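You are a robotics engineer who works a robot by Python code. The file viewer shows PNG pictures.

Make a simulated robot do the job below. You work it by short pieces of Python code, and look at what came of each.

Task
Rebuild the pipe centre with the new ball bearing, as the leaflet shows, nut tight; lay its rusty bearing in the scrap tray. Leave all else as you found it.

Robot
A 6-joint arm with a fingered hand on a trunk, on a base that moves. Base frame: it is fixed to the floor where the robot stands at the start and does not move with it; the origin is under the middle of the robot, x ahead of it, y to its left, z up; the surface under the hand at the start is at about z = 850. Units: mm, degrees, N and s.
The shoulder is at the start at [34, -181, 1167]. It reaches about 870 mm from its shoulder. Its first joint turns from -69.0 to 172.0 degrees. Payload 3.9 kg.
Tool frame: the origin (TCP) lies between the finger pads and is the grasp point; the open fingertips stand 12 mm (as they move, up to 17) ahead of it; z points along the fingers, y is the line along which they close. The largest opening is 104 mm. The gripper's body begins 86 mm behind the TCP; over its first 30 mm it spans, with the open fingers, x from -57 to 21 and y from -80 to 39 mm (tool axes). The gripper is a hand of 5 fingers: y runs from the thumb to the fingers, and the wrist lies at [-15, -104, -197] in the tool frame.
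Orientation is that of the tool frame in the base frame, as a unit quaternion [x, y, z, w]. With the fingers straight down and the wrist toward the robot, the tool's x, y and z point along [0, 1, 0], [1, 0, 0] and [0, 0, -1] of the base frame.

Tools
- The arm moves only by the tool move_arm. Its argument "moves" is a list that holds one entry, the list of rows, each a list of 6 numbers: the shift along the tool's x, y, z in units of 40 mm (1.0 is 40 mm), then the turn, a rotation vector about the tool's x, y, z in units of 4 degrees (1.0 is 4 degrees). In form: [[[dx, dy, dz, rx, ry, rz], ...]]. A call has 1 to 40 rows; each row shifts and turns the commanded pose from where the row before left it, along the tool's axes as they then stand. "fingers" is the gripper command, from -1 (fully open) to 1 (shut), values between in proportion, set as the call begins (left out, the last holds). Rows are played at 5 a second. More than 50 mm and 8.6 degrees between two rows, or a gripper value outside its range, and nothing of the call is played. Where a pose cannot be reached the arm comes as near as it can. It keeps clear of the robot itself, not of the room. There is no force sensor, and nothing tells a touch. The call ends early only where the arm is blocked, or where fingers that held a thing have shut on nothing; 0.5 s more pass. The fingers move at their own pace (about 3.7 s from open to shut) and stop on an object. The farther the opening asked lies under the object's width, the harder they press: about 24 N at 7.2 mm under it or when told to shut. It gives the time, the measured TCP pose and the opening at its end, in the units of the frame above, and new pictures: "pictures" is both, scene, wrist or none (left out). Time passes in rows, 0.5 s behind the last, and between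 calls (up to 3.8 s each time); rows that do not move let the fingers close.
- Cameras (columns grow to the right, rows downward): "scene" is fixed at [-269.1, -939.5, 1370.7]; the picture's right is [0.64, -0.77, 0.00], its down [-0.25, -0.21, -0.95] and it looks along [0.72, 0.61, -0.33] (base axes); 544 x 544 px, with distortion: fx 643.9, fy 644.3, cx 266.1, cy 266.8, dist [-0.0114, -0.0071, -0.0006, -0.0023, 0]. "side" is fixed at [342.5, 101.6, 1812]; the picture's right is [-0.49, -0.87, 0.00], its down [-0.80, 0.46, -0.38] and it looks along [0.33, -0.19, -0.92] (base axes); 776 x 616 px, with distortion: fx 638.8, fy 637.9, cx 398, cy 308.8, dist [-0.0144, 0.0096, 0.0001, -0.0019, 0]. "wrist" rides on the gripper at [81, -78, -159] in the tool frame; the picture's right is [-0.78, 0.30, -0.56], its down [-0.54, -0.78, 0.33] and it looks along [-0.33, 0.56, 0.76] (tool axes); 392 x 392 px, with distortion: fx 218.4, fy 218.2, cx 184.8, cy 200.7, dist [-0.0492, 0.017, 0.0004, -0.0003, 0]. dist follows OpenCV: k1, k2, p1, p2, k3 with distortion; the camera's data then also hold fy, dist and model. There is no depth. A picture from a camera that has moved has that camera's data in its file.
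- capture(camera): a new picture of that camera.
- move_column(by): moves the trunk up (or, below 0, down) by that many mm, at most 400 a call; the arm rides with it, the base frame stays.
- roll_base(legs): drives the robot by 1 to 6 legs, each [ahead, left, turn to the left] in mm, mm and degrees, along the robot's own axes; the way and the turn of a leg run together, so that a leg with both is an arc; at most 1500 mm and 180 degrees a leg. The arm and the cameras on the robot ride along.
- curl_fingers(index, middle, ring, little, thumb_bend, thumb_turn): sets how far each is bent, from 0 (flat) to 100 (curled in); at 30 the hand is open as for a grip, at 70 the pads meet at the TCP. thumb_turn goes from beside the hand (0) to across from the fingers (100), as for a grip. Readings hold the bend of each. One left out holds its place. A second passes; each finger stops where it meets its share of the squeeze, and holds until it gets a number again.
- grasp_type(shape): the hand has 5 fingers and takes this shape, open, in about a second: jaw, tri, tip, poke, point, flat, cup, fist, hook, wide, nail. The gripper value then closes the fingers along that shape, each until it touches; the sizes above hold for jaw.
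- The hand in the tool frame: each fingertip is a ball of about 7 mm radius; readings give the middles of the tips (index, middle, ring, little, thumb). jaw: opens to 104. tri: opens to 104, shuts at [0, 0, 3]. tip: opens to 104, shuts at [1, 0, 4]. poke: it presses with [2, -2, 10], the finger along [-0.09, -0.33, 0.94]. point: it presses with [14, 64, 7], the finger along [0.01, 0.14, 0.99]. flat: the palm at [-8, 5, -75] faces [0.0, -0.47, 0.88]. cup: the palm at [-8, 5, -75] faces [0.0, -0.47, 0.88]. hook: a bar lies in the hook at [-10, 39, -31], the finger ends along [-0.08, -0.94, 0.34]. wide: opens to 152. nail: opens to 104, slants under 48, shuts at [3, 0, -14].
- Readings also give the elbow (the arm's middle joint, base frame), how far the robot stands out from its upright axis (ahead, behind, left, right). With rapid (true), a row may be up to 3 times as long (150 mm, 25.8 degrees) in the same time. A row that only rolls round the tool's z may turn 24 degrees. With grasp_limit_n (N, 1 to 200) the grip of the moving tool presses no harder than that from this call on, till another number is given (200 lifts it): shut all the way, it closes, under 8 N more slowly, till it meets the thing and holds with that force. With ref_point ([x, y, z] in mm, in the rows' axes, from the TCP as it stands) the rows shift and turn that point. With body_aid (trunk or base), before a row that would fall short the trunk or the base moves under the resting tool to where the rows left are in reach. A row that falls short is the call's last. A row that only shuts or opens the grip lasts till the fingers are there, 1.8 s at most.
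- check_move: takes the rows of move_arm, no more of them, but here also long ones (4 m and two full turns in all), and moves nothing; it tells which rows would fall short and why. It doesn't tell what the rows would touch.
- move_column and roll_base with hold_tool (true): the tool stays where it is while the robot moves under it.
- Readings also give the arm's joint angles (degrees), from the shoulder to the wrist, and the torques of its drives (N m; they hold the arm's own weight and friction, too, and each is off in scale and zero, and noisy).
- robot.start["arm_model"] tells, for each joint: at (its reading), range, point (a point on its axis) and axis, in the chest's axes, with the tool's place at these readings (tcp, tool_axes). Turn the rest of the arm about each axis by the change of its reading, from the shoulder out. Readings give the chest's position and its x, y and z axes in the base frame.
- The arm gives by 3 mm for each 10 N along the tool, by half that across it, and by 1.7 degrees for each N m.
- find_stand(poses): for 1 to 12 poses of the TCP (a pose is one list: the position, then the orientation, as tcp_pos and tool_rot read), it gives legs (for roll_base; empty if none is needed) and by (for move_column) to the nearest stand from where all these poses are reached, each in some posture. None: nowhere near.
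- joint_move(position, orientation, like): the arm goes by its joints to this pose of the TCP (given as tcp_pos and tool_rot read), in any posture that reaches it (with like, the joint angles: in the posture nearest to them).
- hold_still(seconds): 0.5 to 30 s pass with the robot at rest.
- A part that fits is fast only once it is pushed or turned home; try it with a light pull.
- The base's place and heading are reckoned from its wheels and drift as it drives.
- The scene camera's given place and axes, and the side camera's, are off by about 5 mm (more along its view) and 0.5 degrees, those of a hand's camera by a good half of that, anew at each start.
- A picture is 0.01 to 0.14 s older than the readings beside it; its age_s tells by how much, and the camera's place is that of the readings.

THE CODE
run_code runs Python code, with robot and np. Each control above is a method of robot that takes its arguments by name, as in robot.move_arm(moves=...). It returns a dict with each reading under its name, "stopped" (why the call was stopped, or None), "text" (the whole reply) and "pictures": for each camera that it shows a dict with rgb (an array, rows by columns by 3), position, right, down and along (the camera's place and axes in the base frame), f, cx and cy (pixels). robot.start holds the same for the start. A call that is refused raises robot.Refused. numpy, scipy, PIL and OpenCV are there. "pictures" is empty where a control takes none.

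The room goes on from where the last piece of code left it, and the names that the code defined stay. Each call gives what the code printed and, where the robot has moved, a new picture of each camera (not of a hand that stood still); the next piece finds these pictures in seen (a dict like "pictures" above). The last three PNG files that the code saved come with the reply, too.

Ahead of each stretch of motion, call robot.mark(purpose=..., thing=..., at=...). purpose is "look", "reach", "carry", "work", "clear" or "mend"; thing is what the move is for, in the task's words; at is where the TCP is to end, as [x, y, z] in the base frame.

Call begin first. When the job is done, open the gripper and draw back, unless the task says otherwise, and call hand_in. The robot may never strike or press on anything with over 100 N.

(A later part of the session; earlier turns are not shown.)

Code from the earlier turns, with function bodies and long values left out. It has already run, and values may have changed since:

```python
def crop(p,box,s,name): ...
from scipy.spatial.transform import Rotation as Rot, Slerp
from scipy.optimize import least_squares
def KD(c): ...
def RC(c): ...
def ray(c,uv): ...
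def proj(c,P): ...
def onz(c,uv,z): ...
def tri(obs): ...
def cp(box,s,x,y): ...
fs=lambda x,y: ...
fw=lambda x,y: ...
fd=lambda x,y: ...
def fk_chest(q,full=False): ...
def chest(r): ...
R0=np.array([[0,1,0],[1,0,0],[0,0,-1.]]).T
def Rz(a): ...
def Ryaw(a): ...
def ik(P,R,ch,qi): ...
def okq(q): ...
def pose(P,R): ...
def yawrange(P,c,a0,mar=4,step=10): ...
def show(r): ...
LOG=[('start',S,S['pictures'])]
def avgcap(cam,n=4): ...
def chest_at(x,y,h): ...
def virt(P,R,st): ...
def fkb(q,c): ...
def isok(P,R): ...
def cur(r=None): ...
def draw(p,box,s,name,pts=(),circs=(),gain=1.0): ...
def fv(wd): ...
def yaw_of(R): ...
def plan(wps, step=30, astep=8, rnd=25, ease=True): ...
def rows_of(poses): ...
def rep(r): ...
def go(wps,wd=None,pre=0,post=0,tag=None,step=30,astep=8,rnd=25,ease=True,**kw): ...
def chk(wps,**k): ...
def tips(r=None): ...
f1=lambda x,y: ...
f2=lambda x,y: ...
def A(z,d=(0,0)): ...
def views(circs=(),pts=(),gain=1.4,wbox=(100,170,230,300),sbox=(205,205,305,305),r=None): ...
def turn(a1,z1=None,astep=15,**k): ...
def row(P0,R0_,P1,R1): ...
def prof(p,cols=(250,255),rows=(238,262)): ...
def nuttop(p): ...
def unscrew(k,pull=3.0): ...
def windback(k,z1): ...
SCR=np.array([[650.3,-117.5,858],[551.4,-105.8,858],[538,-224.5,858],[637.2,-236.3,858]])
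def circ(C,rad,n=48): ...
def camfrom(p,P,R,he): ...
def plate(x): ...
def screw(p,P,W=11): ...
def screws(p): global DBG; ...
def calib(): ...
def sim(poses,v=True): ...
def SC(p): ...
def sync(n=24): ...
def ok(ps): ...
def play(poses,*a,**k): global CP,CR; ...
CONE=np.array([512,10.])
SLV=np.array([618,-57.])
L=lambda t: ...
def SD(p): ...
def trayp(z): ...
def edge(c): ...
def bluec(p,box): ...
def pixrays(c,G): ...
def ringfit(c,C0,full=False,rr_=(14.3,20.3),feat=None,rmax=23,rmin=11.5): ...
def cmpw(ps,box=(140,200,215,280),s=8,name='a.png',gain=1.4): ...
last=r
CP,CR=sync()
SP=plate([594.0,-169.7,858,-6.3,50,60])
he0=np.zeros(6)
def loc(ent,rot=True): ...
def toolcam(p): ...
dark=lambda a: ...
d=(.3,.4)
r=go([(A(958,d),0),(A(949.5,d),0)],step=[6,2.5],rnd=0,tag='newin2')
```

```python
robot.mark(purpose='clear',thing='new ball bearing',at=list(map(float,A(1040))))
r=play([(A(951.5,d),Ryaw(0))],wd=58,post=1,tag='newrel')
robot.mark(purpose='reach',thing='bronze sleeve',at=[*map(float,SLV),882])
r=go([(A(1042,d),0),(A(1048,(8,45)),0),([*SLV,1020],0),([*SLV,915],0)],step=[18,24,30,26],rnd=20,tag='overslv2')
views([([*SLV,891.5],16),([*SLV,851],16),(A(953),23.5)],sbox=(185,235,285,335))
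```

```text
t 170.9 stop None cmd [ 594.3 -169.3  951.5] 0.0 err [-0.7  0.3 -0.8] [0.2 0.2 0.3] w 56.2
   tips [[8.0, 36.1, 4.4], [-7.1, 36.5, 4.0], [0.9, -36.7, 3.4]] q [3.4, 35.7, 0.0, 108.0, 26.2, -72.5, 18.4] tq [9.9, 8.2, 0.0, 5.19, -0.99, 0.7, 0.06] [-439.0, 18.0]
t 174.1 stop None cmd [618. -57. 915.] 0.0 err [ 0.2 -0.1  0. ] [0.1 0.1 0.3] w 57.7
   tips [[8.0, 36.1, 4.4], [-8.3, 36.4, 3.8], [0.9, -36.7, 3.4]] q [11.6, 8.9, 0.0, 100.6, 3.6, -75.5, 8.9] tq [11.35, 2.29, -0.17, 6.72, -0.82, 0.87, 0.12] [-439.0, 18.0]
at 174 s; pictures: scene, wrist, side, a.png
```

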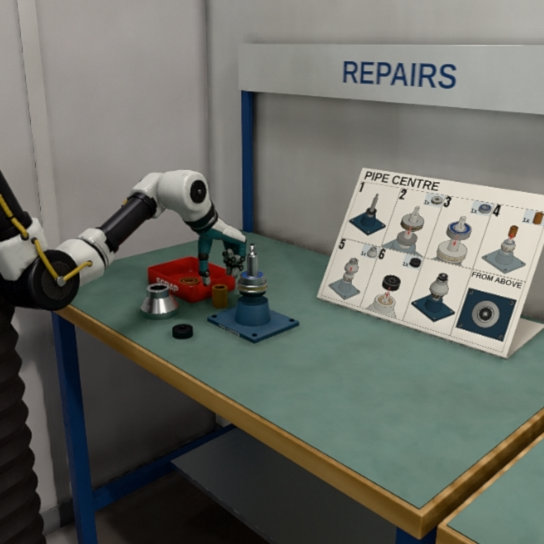

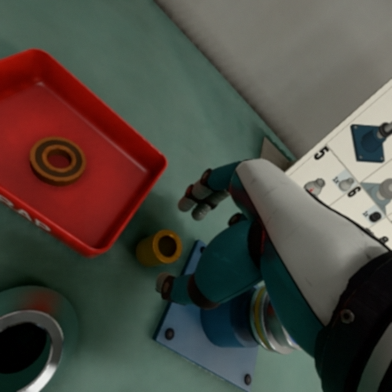

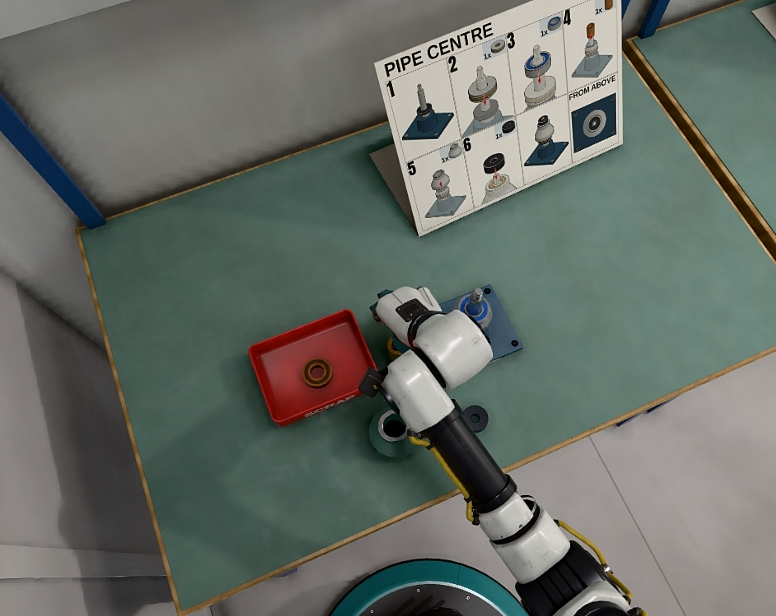

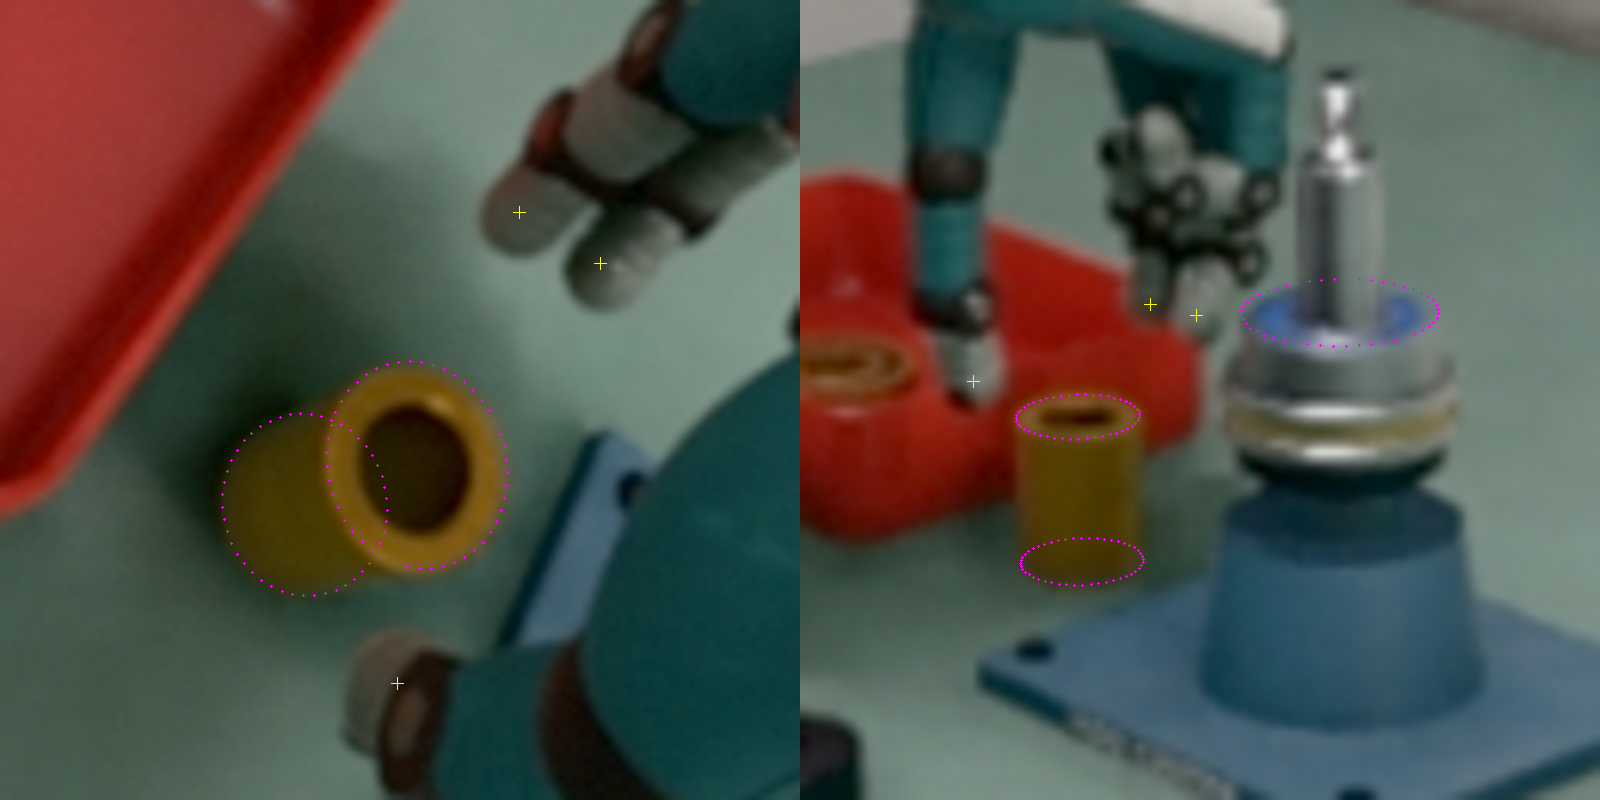

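```python
r=go([([*SLV,881.8],0)],wd=46,step=10,tag='atslv2')
r=play([],wd=0,post=1,tag='gripslv2',grasp_limit_n=14)
if 22<r['grip_width']<30:
    robot.mark(purpose='carry',thing='bronze sleeve',at=list(map(float,A(985))))
    r=go([([*SLV,900],0),([*SLV,1045],0),(A(1068,(5,25)),0),(A(1052,(.3,.3)),0)],step=[10,28,26,12],rnd=25,tag='slvover')
    print(loc(LOG[-1]),loc(L('sleeveup_s')))
    cmpw([L('gripsleeve')[2]['wrist'],L('sleeveup_s')[2]['wrist'],r['pictures']['wrist']],box=(135,205,210,275),s=7)
    cmpw([L('sleeveup_s')[2]['scene'],r['pictures']['scene']],box=(228,212,278,272),s=12,name='b.png')
```

```text
t 175.9 stop None cmd [618.  -57.  881.8] 0.0 err [-0.3  0.2 -1. ] [0.2 0.  0.3] w 46.2
   tips [[9.1, 30.5, 4.3], [-8.6, 30.3, 4.0], [-0.4, -31.0, 3.3]] q [10.2, 8.2, 0.0, 96.1, 3.0, -69.5, 8.7] tq [11.61, 3.09, -0.25, 6.89, -0.79, 0.79, 0.11] [-439.0, 18.0]
t 177.7 stop None cmd [618.  -57.  881.8] 0.0 err [-0.3 -0.1 -0.9] [0.  0.  0.3] w 23.8
   tips [[8.5, 18.1, 3.7], [-9.2, 18.1, 4.4], [0.1, -21.0, 3.0]] q [10.2, 8.2, 0.0, 96.1, 3.0, -69.5, 8.7] tq [11.28, 2.98, -0.03, 7.09, -0.83, 0.66, 0.17] [-439.0, 18.0]
t 181.1 stop None cmd [ 594.3 -169.4 1052. ] 0.0 err [ 2.1 -1.2  0.3] [0.2 0.  0.3] w 23.3
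   tips [[8.5, 18.1, 3.7], [-9.2, 17.1, 4.7], [0.1, -21.0, 3.0]] q [9.2, 46.2, 0.0, 117.2, 35.8, -84.0, 26.0] tq [11.01, 9.86, 0.04, 4.75, -1.13, 0.79, 0.09] [-439.0, 18.0]
(array([-1.23,  0.21,  2.39,  0.  , -0.  ,  0.3 ]), [0, 1, 2], np.float64(0.6)) (array([-1.78,  0.82,  0.36,  0.  , -0.  , -0.06]), [0, 1, 2], np.float64(0.6))
at 181 s; pictures: scene, wrist, side, a.png, b.png
```

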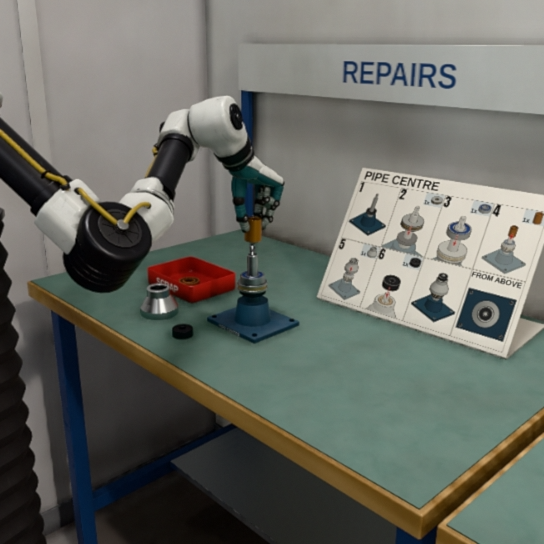

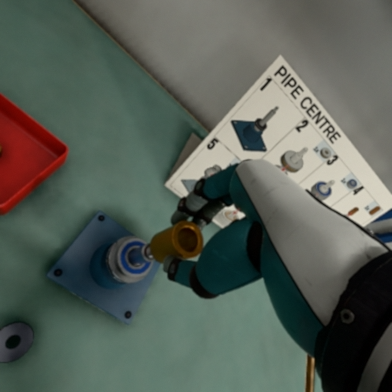

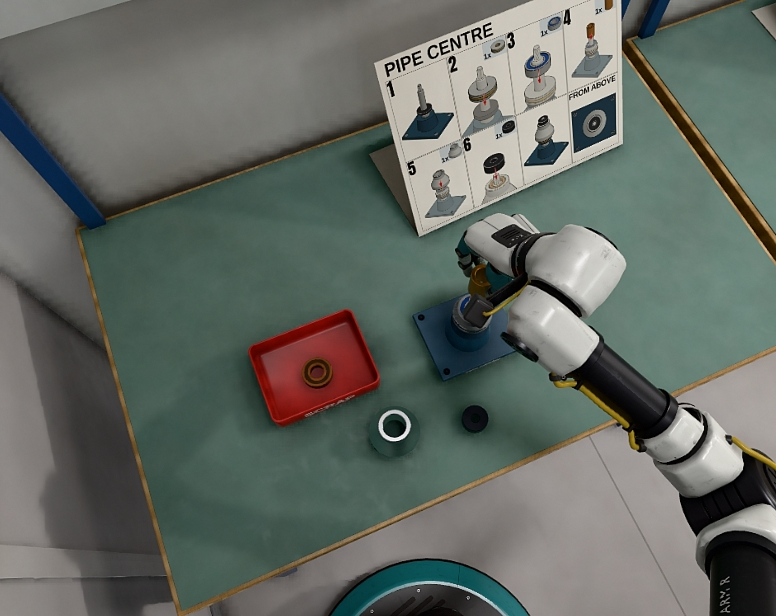

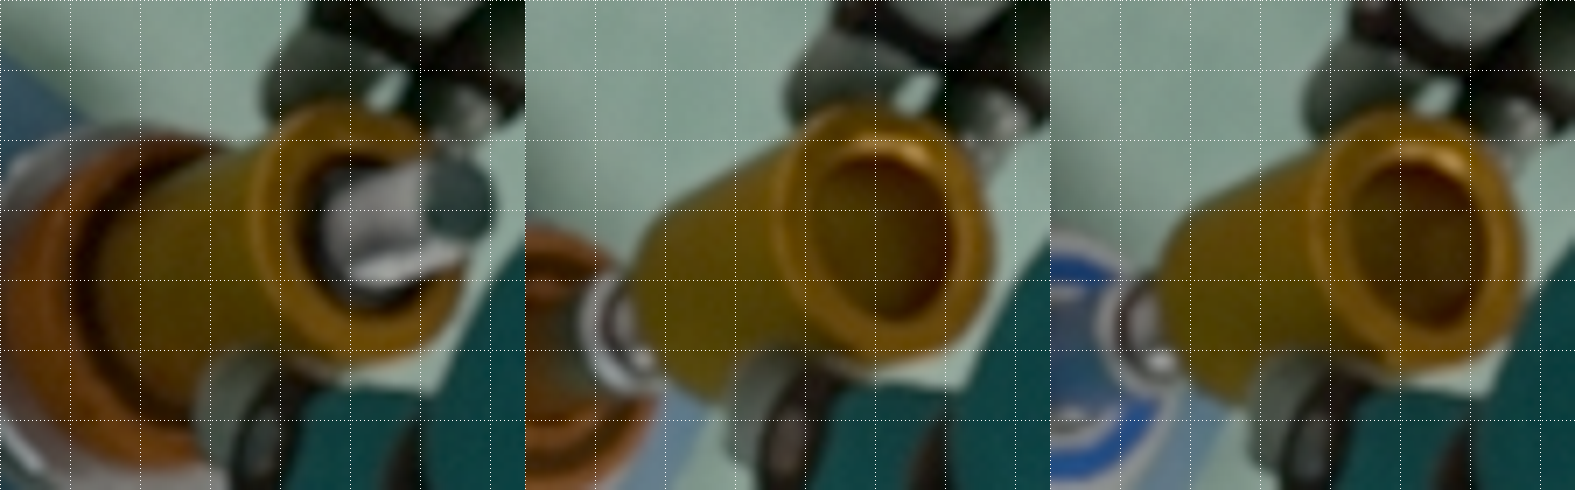

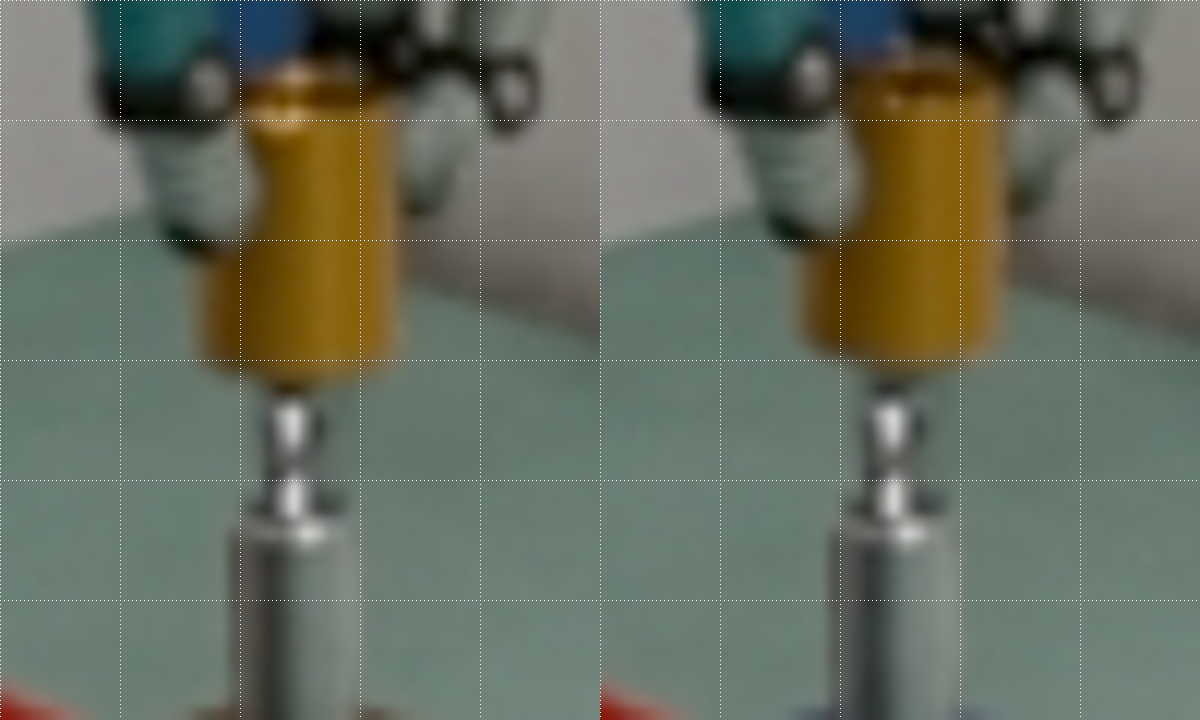

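```python
Rs=Rot.from_euler('x',-1.8,degrees=True).as_matrix()@Ryaw(0)
d=(0.0,1.5)
r=go([(A(1028,d),Rs)],step=6,tag='slvin0')
print(loc(LOG[-1]))
cmpw([L('oversleeve_s')[2]['scene'],r['pictures']['scene']],box=(228,222,278,282),s=12,name='b.png')
views([(A(1036.5),16),(A(996),16),(A(990.5),10),(A(953),10),(A(953),23.5)])
def edges(p,rows,x0=238,x1=268):
    o=[]
    for y in rows:
        a=p['rgb'][y,x0:x1].astype(float);v=a[:,0]-a[:,2];b=a[:,2];w_=np.clip((np.interp(np.arange(len(b)),[2,len(b)-3],[b[:5].mean(),b[-5:].mean()])-b)/np.interp(np.arange(len(b)),[2,len(b)-3],[b[:5].mean(),b[-5:].mean()]),0,.85)
        o.append(round((w_*np.arange(x0,x1)).sum()/w_.sum(),2))
    return o
print(edges(r['pictures']['scene'],range(247,253)),edges(L('conedown2')[2]['scene'],range(256,268)))
```

```text
t 183.0 stop None cmd [ 594.  -168.2 1028. ] 0.0 err [-0.4 -0.4 -0.1] [ 0.4 -0.1 -0.2] w 23.3
   tips [[8.5, 18.1, 3.7], [-9.2, 17.1, 4.7], [0.1, -21.0, 3.0]] q [7.8, 41.6, 0.0, 115.9, 30.1, -83.1, 23.3] tq [11.13, 9.28, 0.03, 5.52, -1.11, 0.8, 0.11] [-439.0, 18.0]
(array([-1.75,  0.78,  0.43,  0.01, -0.01, -0.24]), [0, 1, 2], np.float64(1.0))
[np.float64(251.7), np.float64(251.67), np.float64(251.71), np.float64(251.76), np.float64(251.8), np.float64(251.75)] [np.float64(251.72), np.float64(251.74), np.float64(251.76), np.float64(251.74), np.float64(251.76), np.float64(251.73), np.float64(251.78), np.float64(251.79), np.float64(251.79), np.float64(251.79), np.float64(251.78), np.float64(251.75)]
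at 183 s; pictures: scene, wrist, side, b.png, a.png
```

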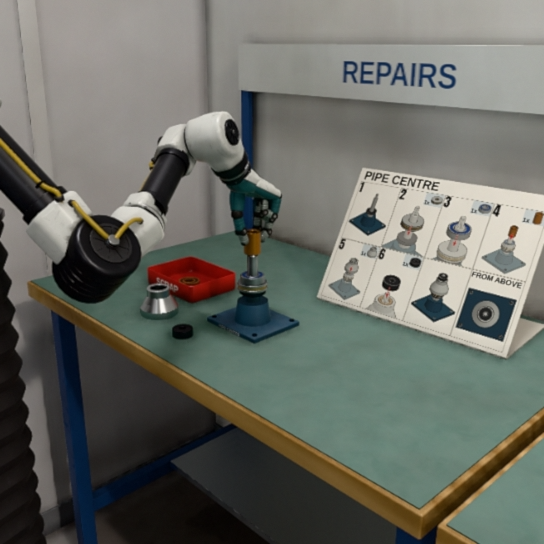

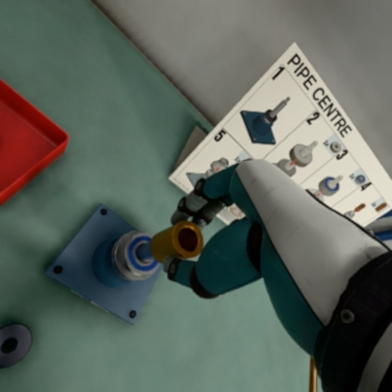

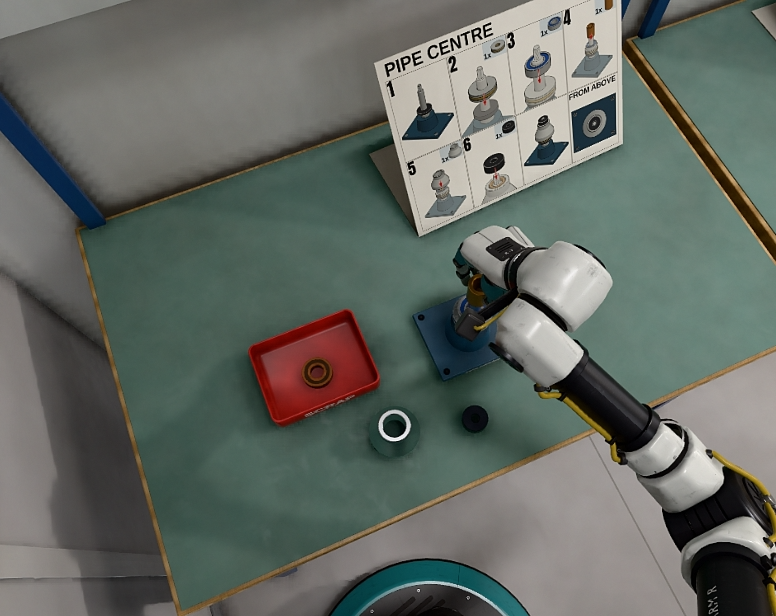

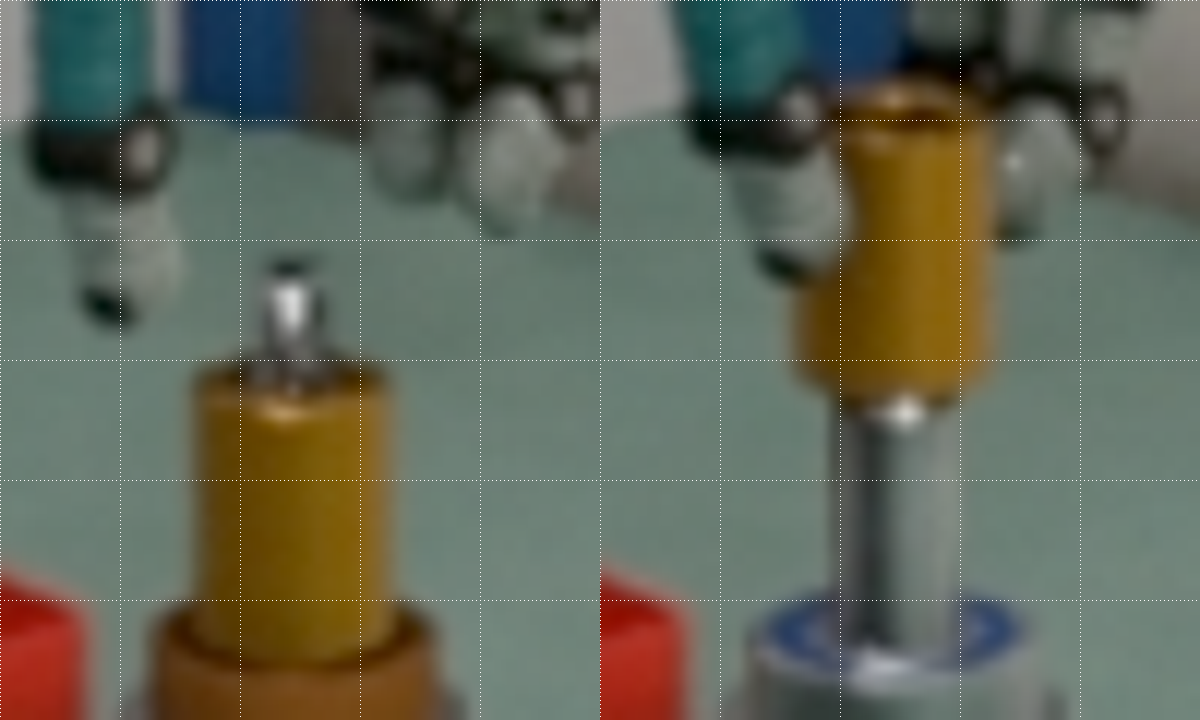

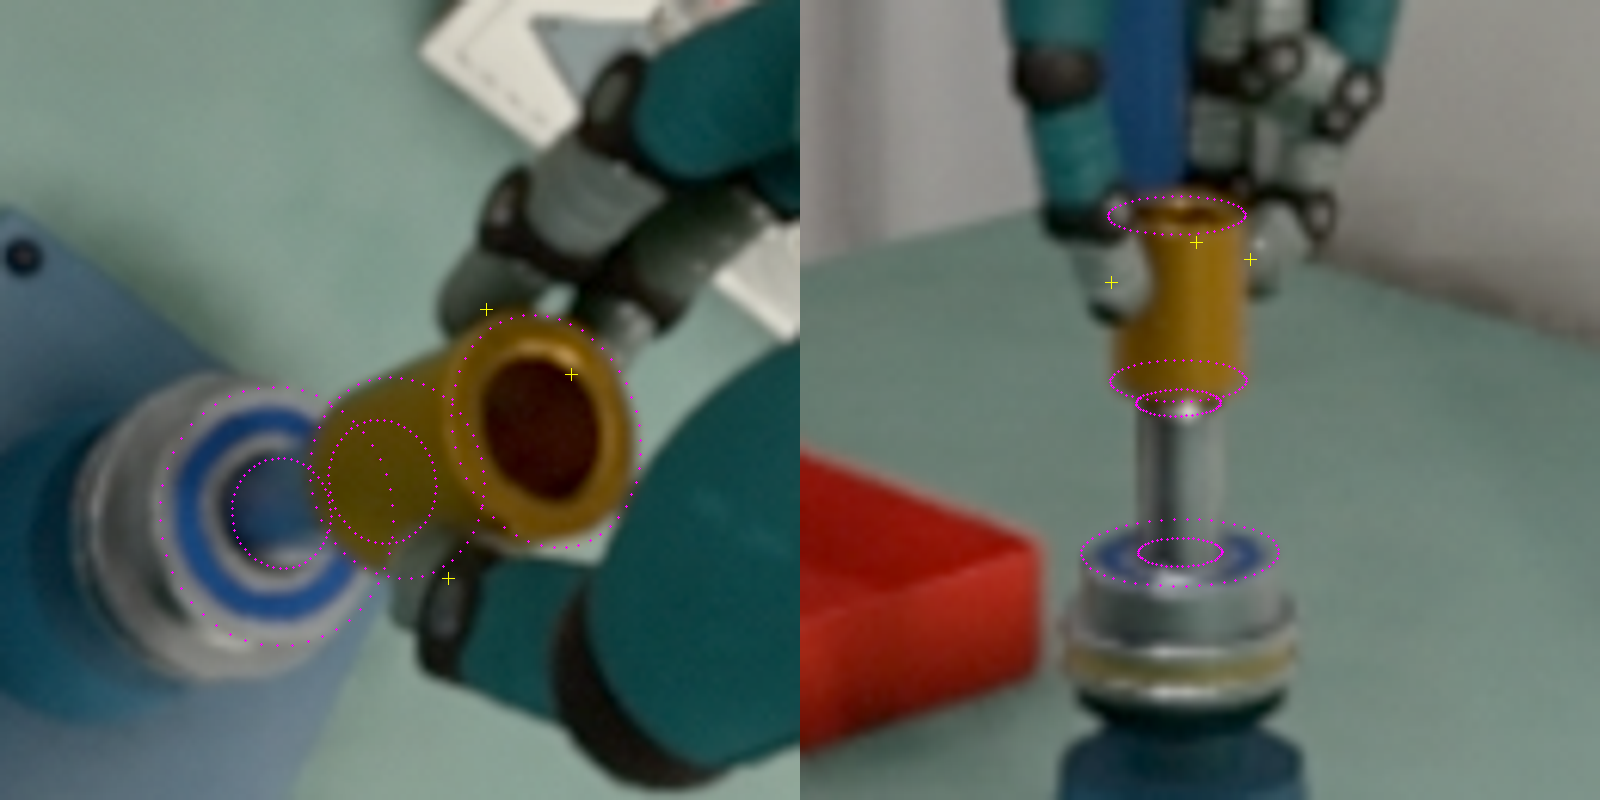

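```python
r=go([(A(1013,d),Rs)],step=2.5,tag='slvin1')
e=cur(r)[0][2]-CP[2];print(loc(LOG[-1]))
if e<2 and r['joint torques'][0]>8.8:
    r=go([(A(990,d),Rs),(A(982.5,d),Rs)],step=[5,2.5],rnd=0,tag='slvin2');print(loc(LOG[-1]))
views([(A(993.5),16),(A(953),16),(A(953),23.5)])
```

```text
t 184.7 stop None cmd [ 594.  -168.2 1013. ] 0.0 err [-0.2 -0.8 -0.5] [ 0.4 -0.1 -0.2] w 22.8
   tips [[8.5, 18.1, 3.7], [-8.8, 17.4, 4.1], [-0.6, -20.5, 3.2]] q [6.8, 40.1, 0.0, 114.7, 28.5, -81.4, 22.3] tq [10.09, 9.12, 0.0, 5.31, -1.07, 0.78, 0.06] [-439.0, 18.0]
(array([-1.4 ,  1.11,  0.86,  0.  , -0.01, -0.23]), [0, 1, 2], np.float64(0.7))
t 186.8 stop None cmd [ 594.  -168.2  982.5] 0.0 err [ 1.4 -1.6  0.3] [ 0.4 -0.2 -0.2] w 23.3
   tips [[8.5, 18.1, 3.7], [-8.9, 16.5, 3.9], [0.5, -21.1, 2.8]] q [5.1, 37.3, 0.0, 111.7, 26.0, -77.6, 20.2] tq [9.13, 9.03, -0.04, 4.89, -0.95, 0.63, 0.13] [-439.0, 18.0]
(array([-1.18,  1.19,  1.55,  0.01, -0.01, -0.29]), [0, 1, 2], np.float64(0.9))
at 187 s; pictures: scene, wrist, side, a.png
```

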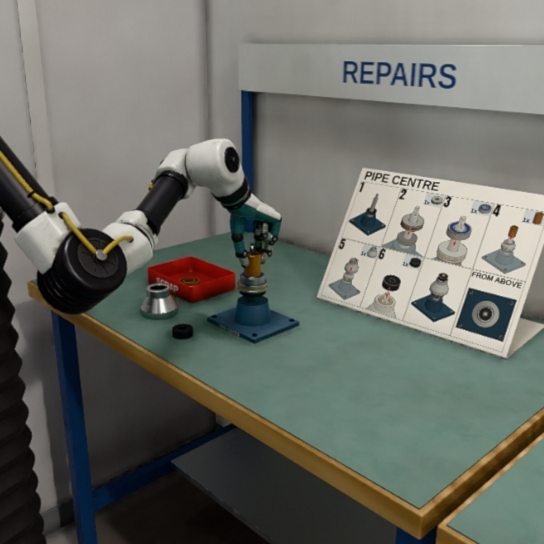

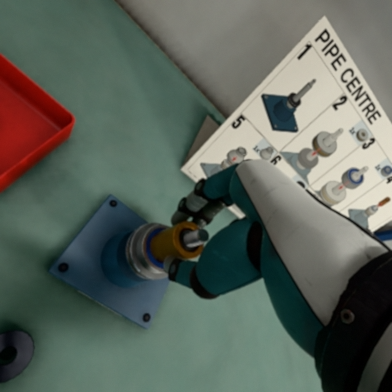

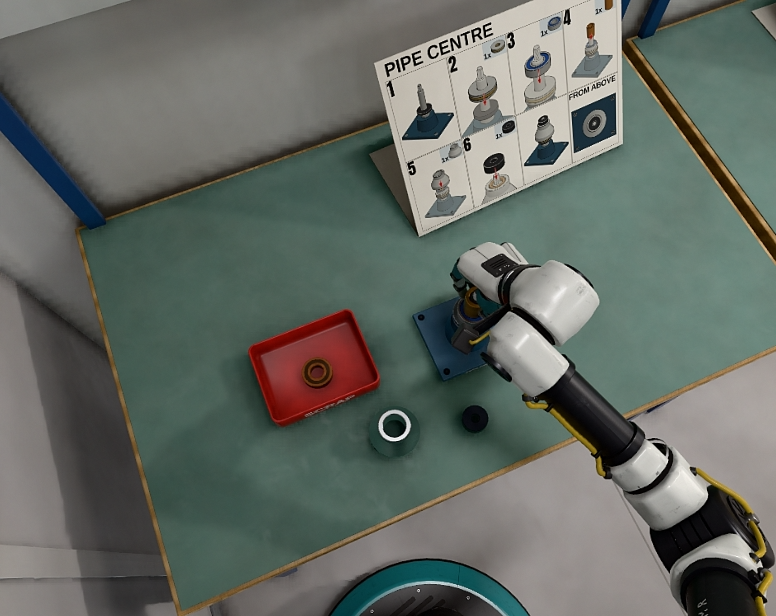

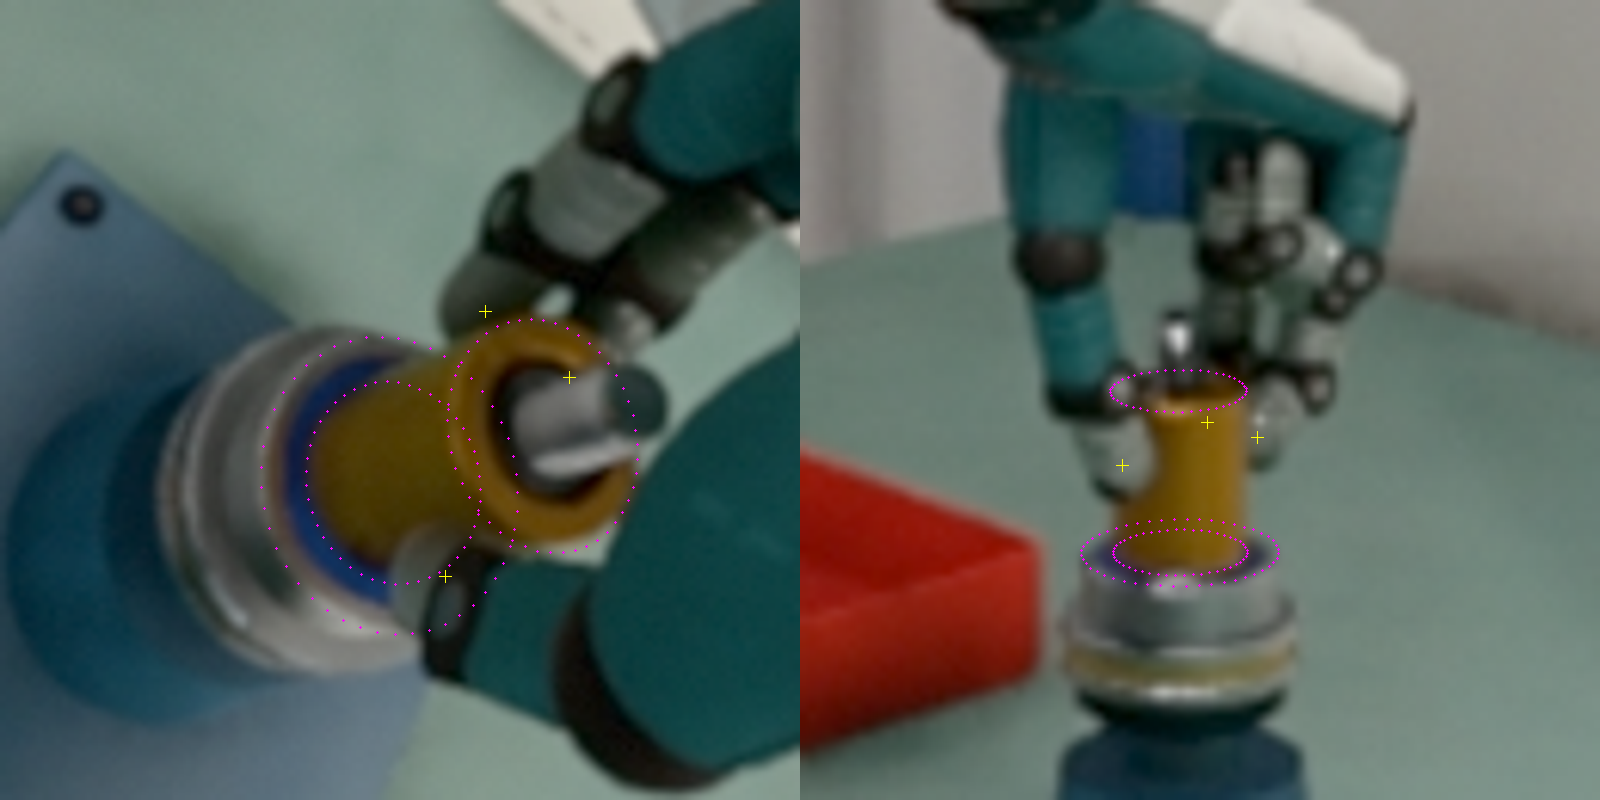

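```python
robot.mark(purpose='clear',thing='bronze sleeve',at=list(map(float,A(1040))))
r=play([],wd=44,post=1,tag='slvrel2',grasp_limit_n=200)
robot.mark(purpose='reach',thing='cone',at=[*map(float,CONE),903])
r=go([(A(1042,(0,1)),0),([560,-85,1045],14),([*CONE,965],32),([*CONE,930],32)],wd=64,step=[18,30,32,16],rnd=20,tag='overcone2')
views([([*CONE,905.7],23.5),([*CONE,851],37.5)],sbox=(110,240,210,340))
cmpw([L('conedown2')[2]['scene'],r['pictures']['scene']],box=(228,238,278,303),s=12,name='b.png')
```

```text
t 188.3 stop None cmd [ 594.  -168.2  982.5] 0.0 err [ 1.3 -0.1  0.1] [ 0.2  0.3 -0.2] w 44.1
   tips [[8.3, 29.7, 4.5], [-9.0, 29.1, 4.3], [-1.2, -31.1, 2.4]] q [5.4, 36.9, 0.0, 111.4, 25.7, -78.2, 19.7] tq [10.04, 8.91, -0.08, 5.34, -0.9, 0.74, 0.13] [-439.0, 18.0]
t 191.8 stop None cmd [512.  10. 930.] 32.0 err [ 0.7 -1.5  0.8] [ 0.1  0.1 -0.2] w 63.2
   tips [[8.6, 38.8, 4.2], [-7.9, 38.5, 3.9], [0.0, -39.8, 3.3]] q [-1.5, 7.3, 0.0, 123.2, 20.1, -86.0, -16.5] tq [7.51, 1.93, -0.07, 6.34, -0.35, 0.81, 0.1] [-439.0, 18.0]
at 192 s; pictures: scene, wrist, side, a.png, b.png
```

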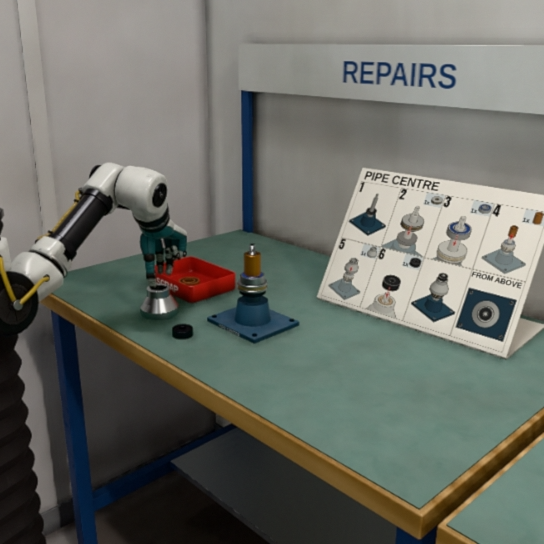

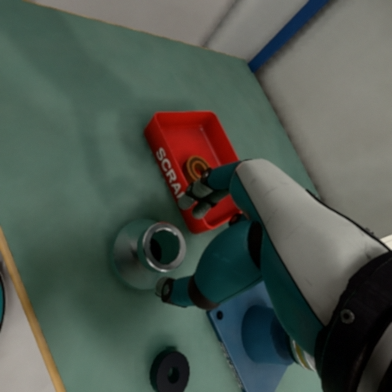

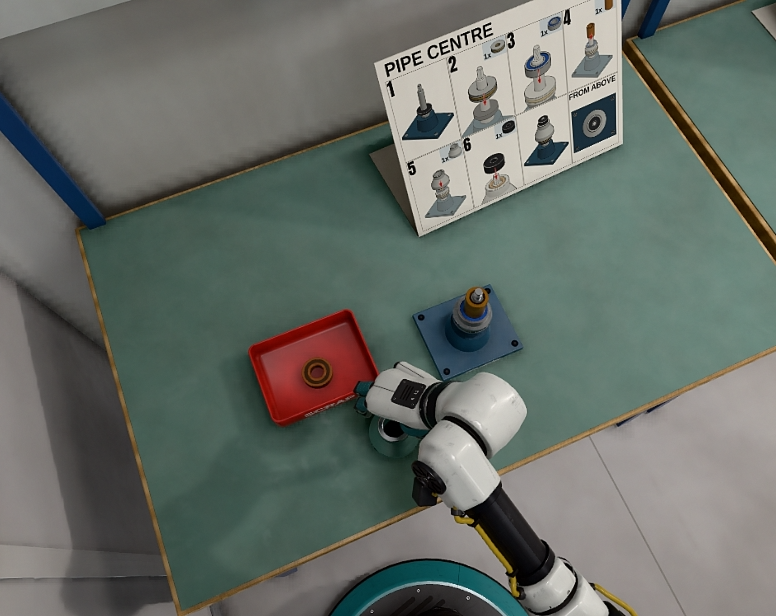

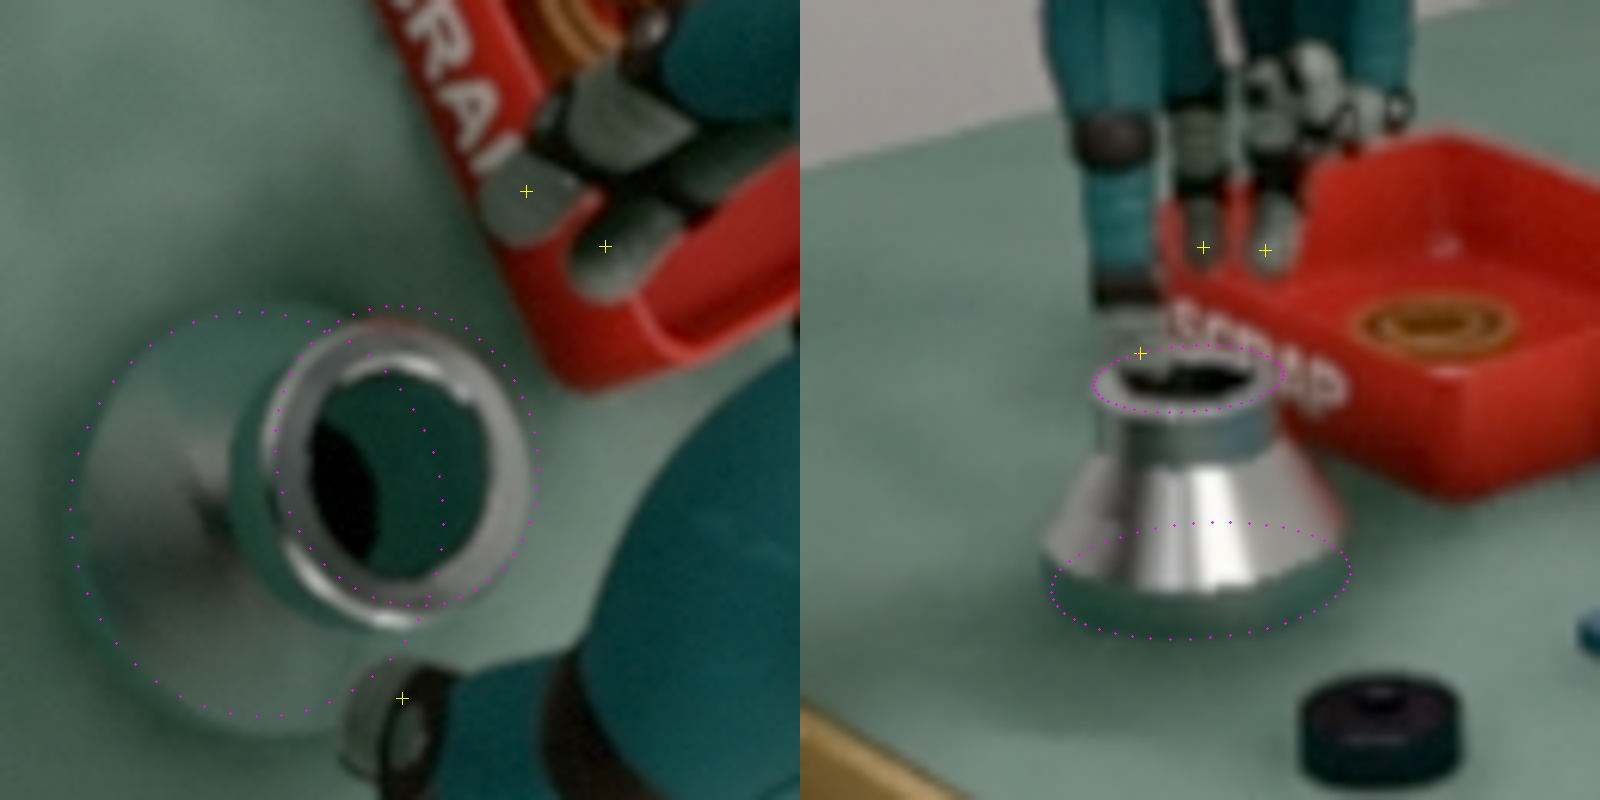

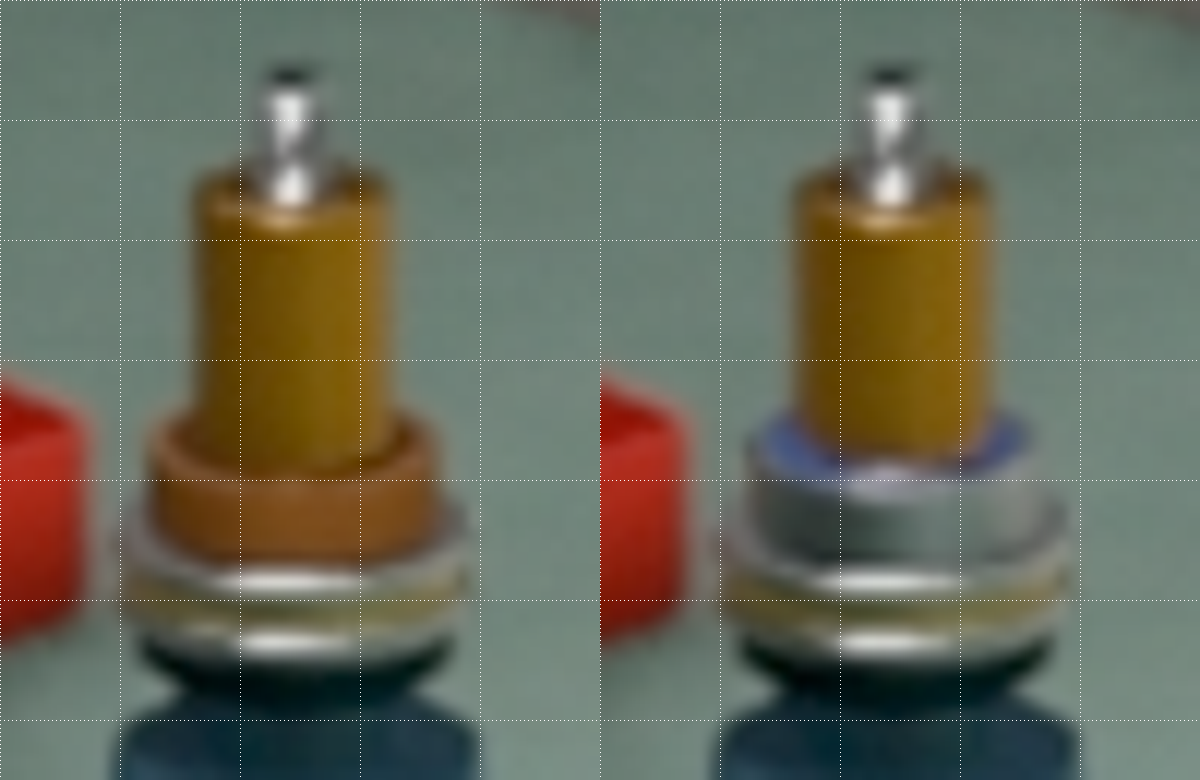

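```python
r=go([([*CONE,902],32)],step=9,tag='atcone2')
r=play([],wd=0,post=1,tag='gripcone2')
cmpw([L('gripcone')[2]['wrist'],L('atcone2')[2]['wrist'],r['pictures']['wrist']],box=(112,200,212,295),s=5)
```

```text
t 193.0 stop None cmd [512.  10. 902.] 32.0 err [-0.9 -0.4 -0.2] [ 0.2  0.  -0.2] w 63.2
   tips [[8.6, 38.8, 4.2], [-7.9, 38.5, 3.9], [0.0, -39.8, 3.3]] q [-3.1, 6.6, 0.0, 119.6, 19.7, -81.2, -18.4] tq [7.04, 2.11, -0.47, 6.43, -0.31, 0.82, 0.12] [-439.0, 18.0]
t 195.0 stop None cmd [512.  10. 902.] 32.0 err [-0.7 -0.3 -0.6] [ 0.2  0.  -0.2] w 35.6
   tips [[8.7, 25.9, 3.7], [-9.4, 25.4, 4.3], [-0.3, -27.6, 3.0]] q [-3.1, 6.5, 0.0, 119.5, 19.5, -81.1, -18.5] tq [8.38, 1.08, -0.17, 6.79, -0.41, 0.81, 0.13] [-439.0, 18.0]
at 195 s; pictures: scene, wrist, side, a.png
```

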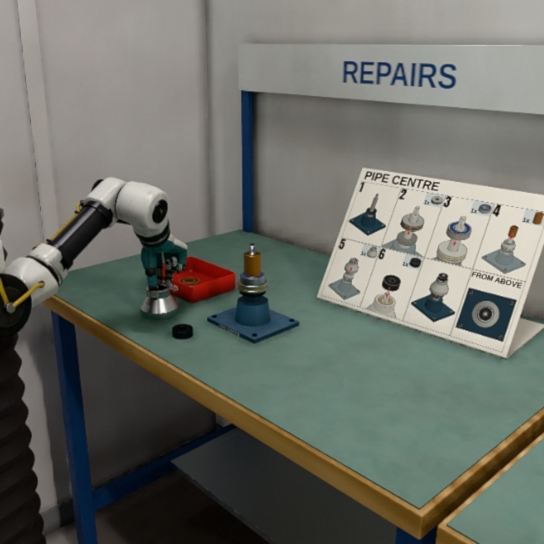

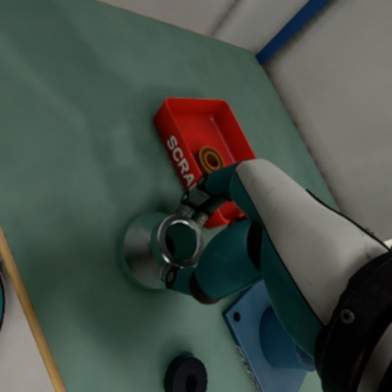

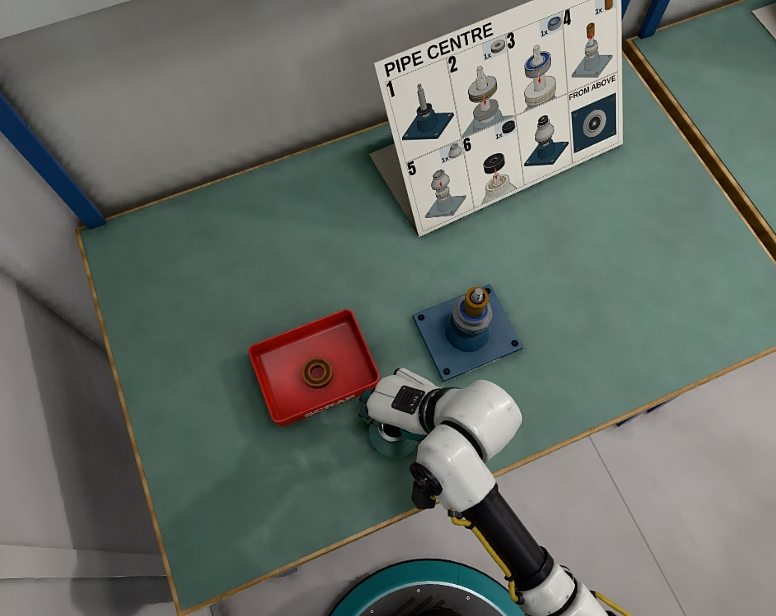

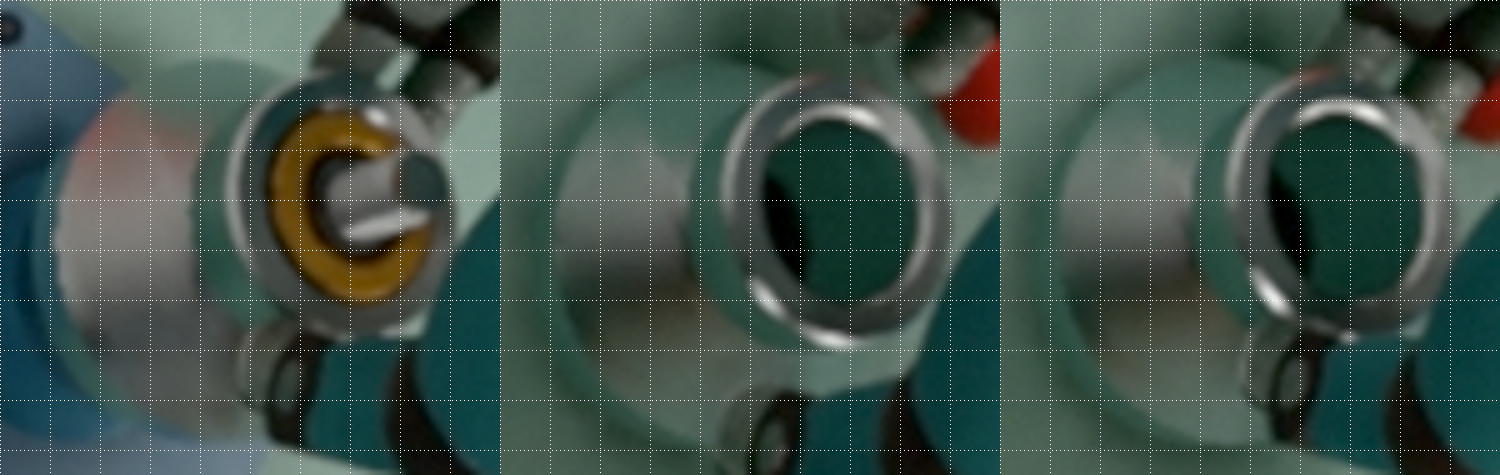

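```python
robot.mark(purpose='carry',thing='cone',at=list(map(float,A(991))))
r=go([([*CONE,920],32),([*CONE,975],30),([555,-80,1078],12),(A(1090,(-3,10)),0),(A(1076,(.3,0)),0)],step=[8,20,24,22,8],rnd=16,tag='coneover')
cmpw([L('conehalf_s')[2]['wrist'],r['pictures']['wrist']],box=(112,200,212,295),s=7)
cmpw([L('conehalf_s')[2]['scene'],r['pictures']['scene']],box=(223,200,283,280),s=10,name='b.png')
print(loc(LOG[-1]),loc(L('conehalf_s')))
```

```text
t 199.7 stop None cmd [ 594.3 -169.7 1076. ] 0.0 err [ 0.1 -0.1 -0.5] [-0.1  0.1  0.1] w 34.5
   tips [[8.7, 25.9, 3.7], [-9.4, 23.9, 3.9], [1.1, -29.5, 3.2]] q [11.5, 47.9, 0.0, 119.0, 37.8, -87.2, 27.5] tq [14.23, 11.14, 0.08, 5.86, -1.78, 1.45, 0.12] [-439.0, 18.0]
(array([-2.29,  0.3 ,  2.14,  0.  , -0.  ,  0.12]), [0, 1, 2], np.float64(0.3)) (array([-2.01,  0.56,  0.06,  0.  , -0.  ,  0.09]), [0, 1, 2], np.float64(0.3))
at 200 s; pictures: scene, wrist, side, a.png, b.png
```

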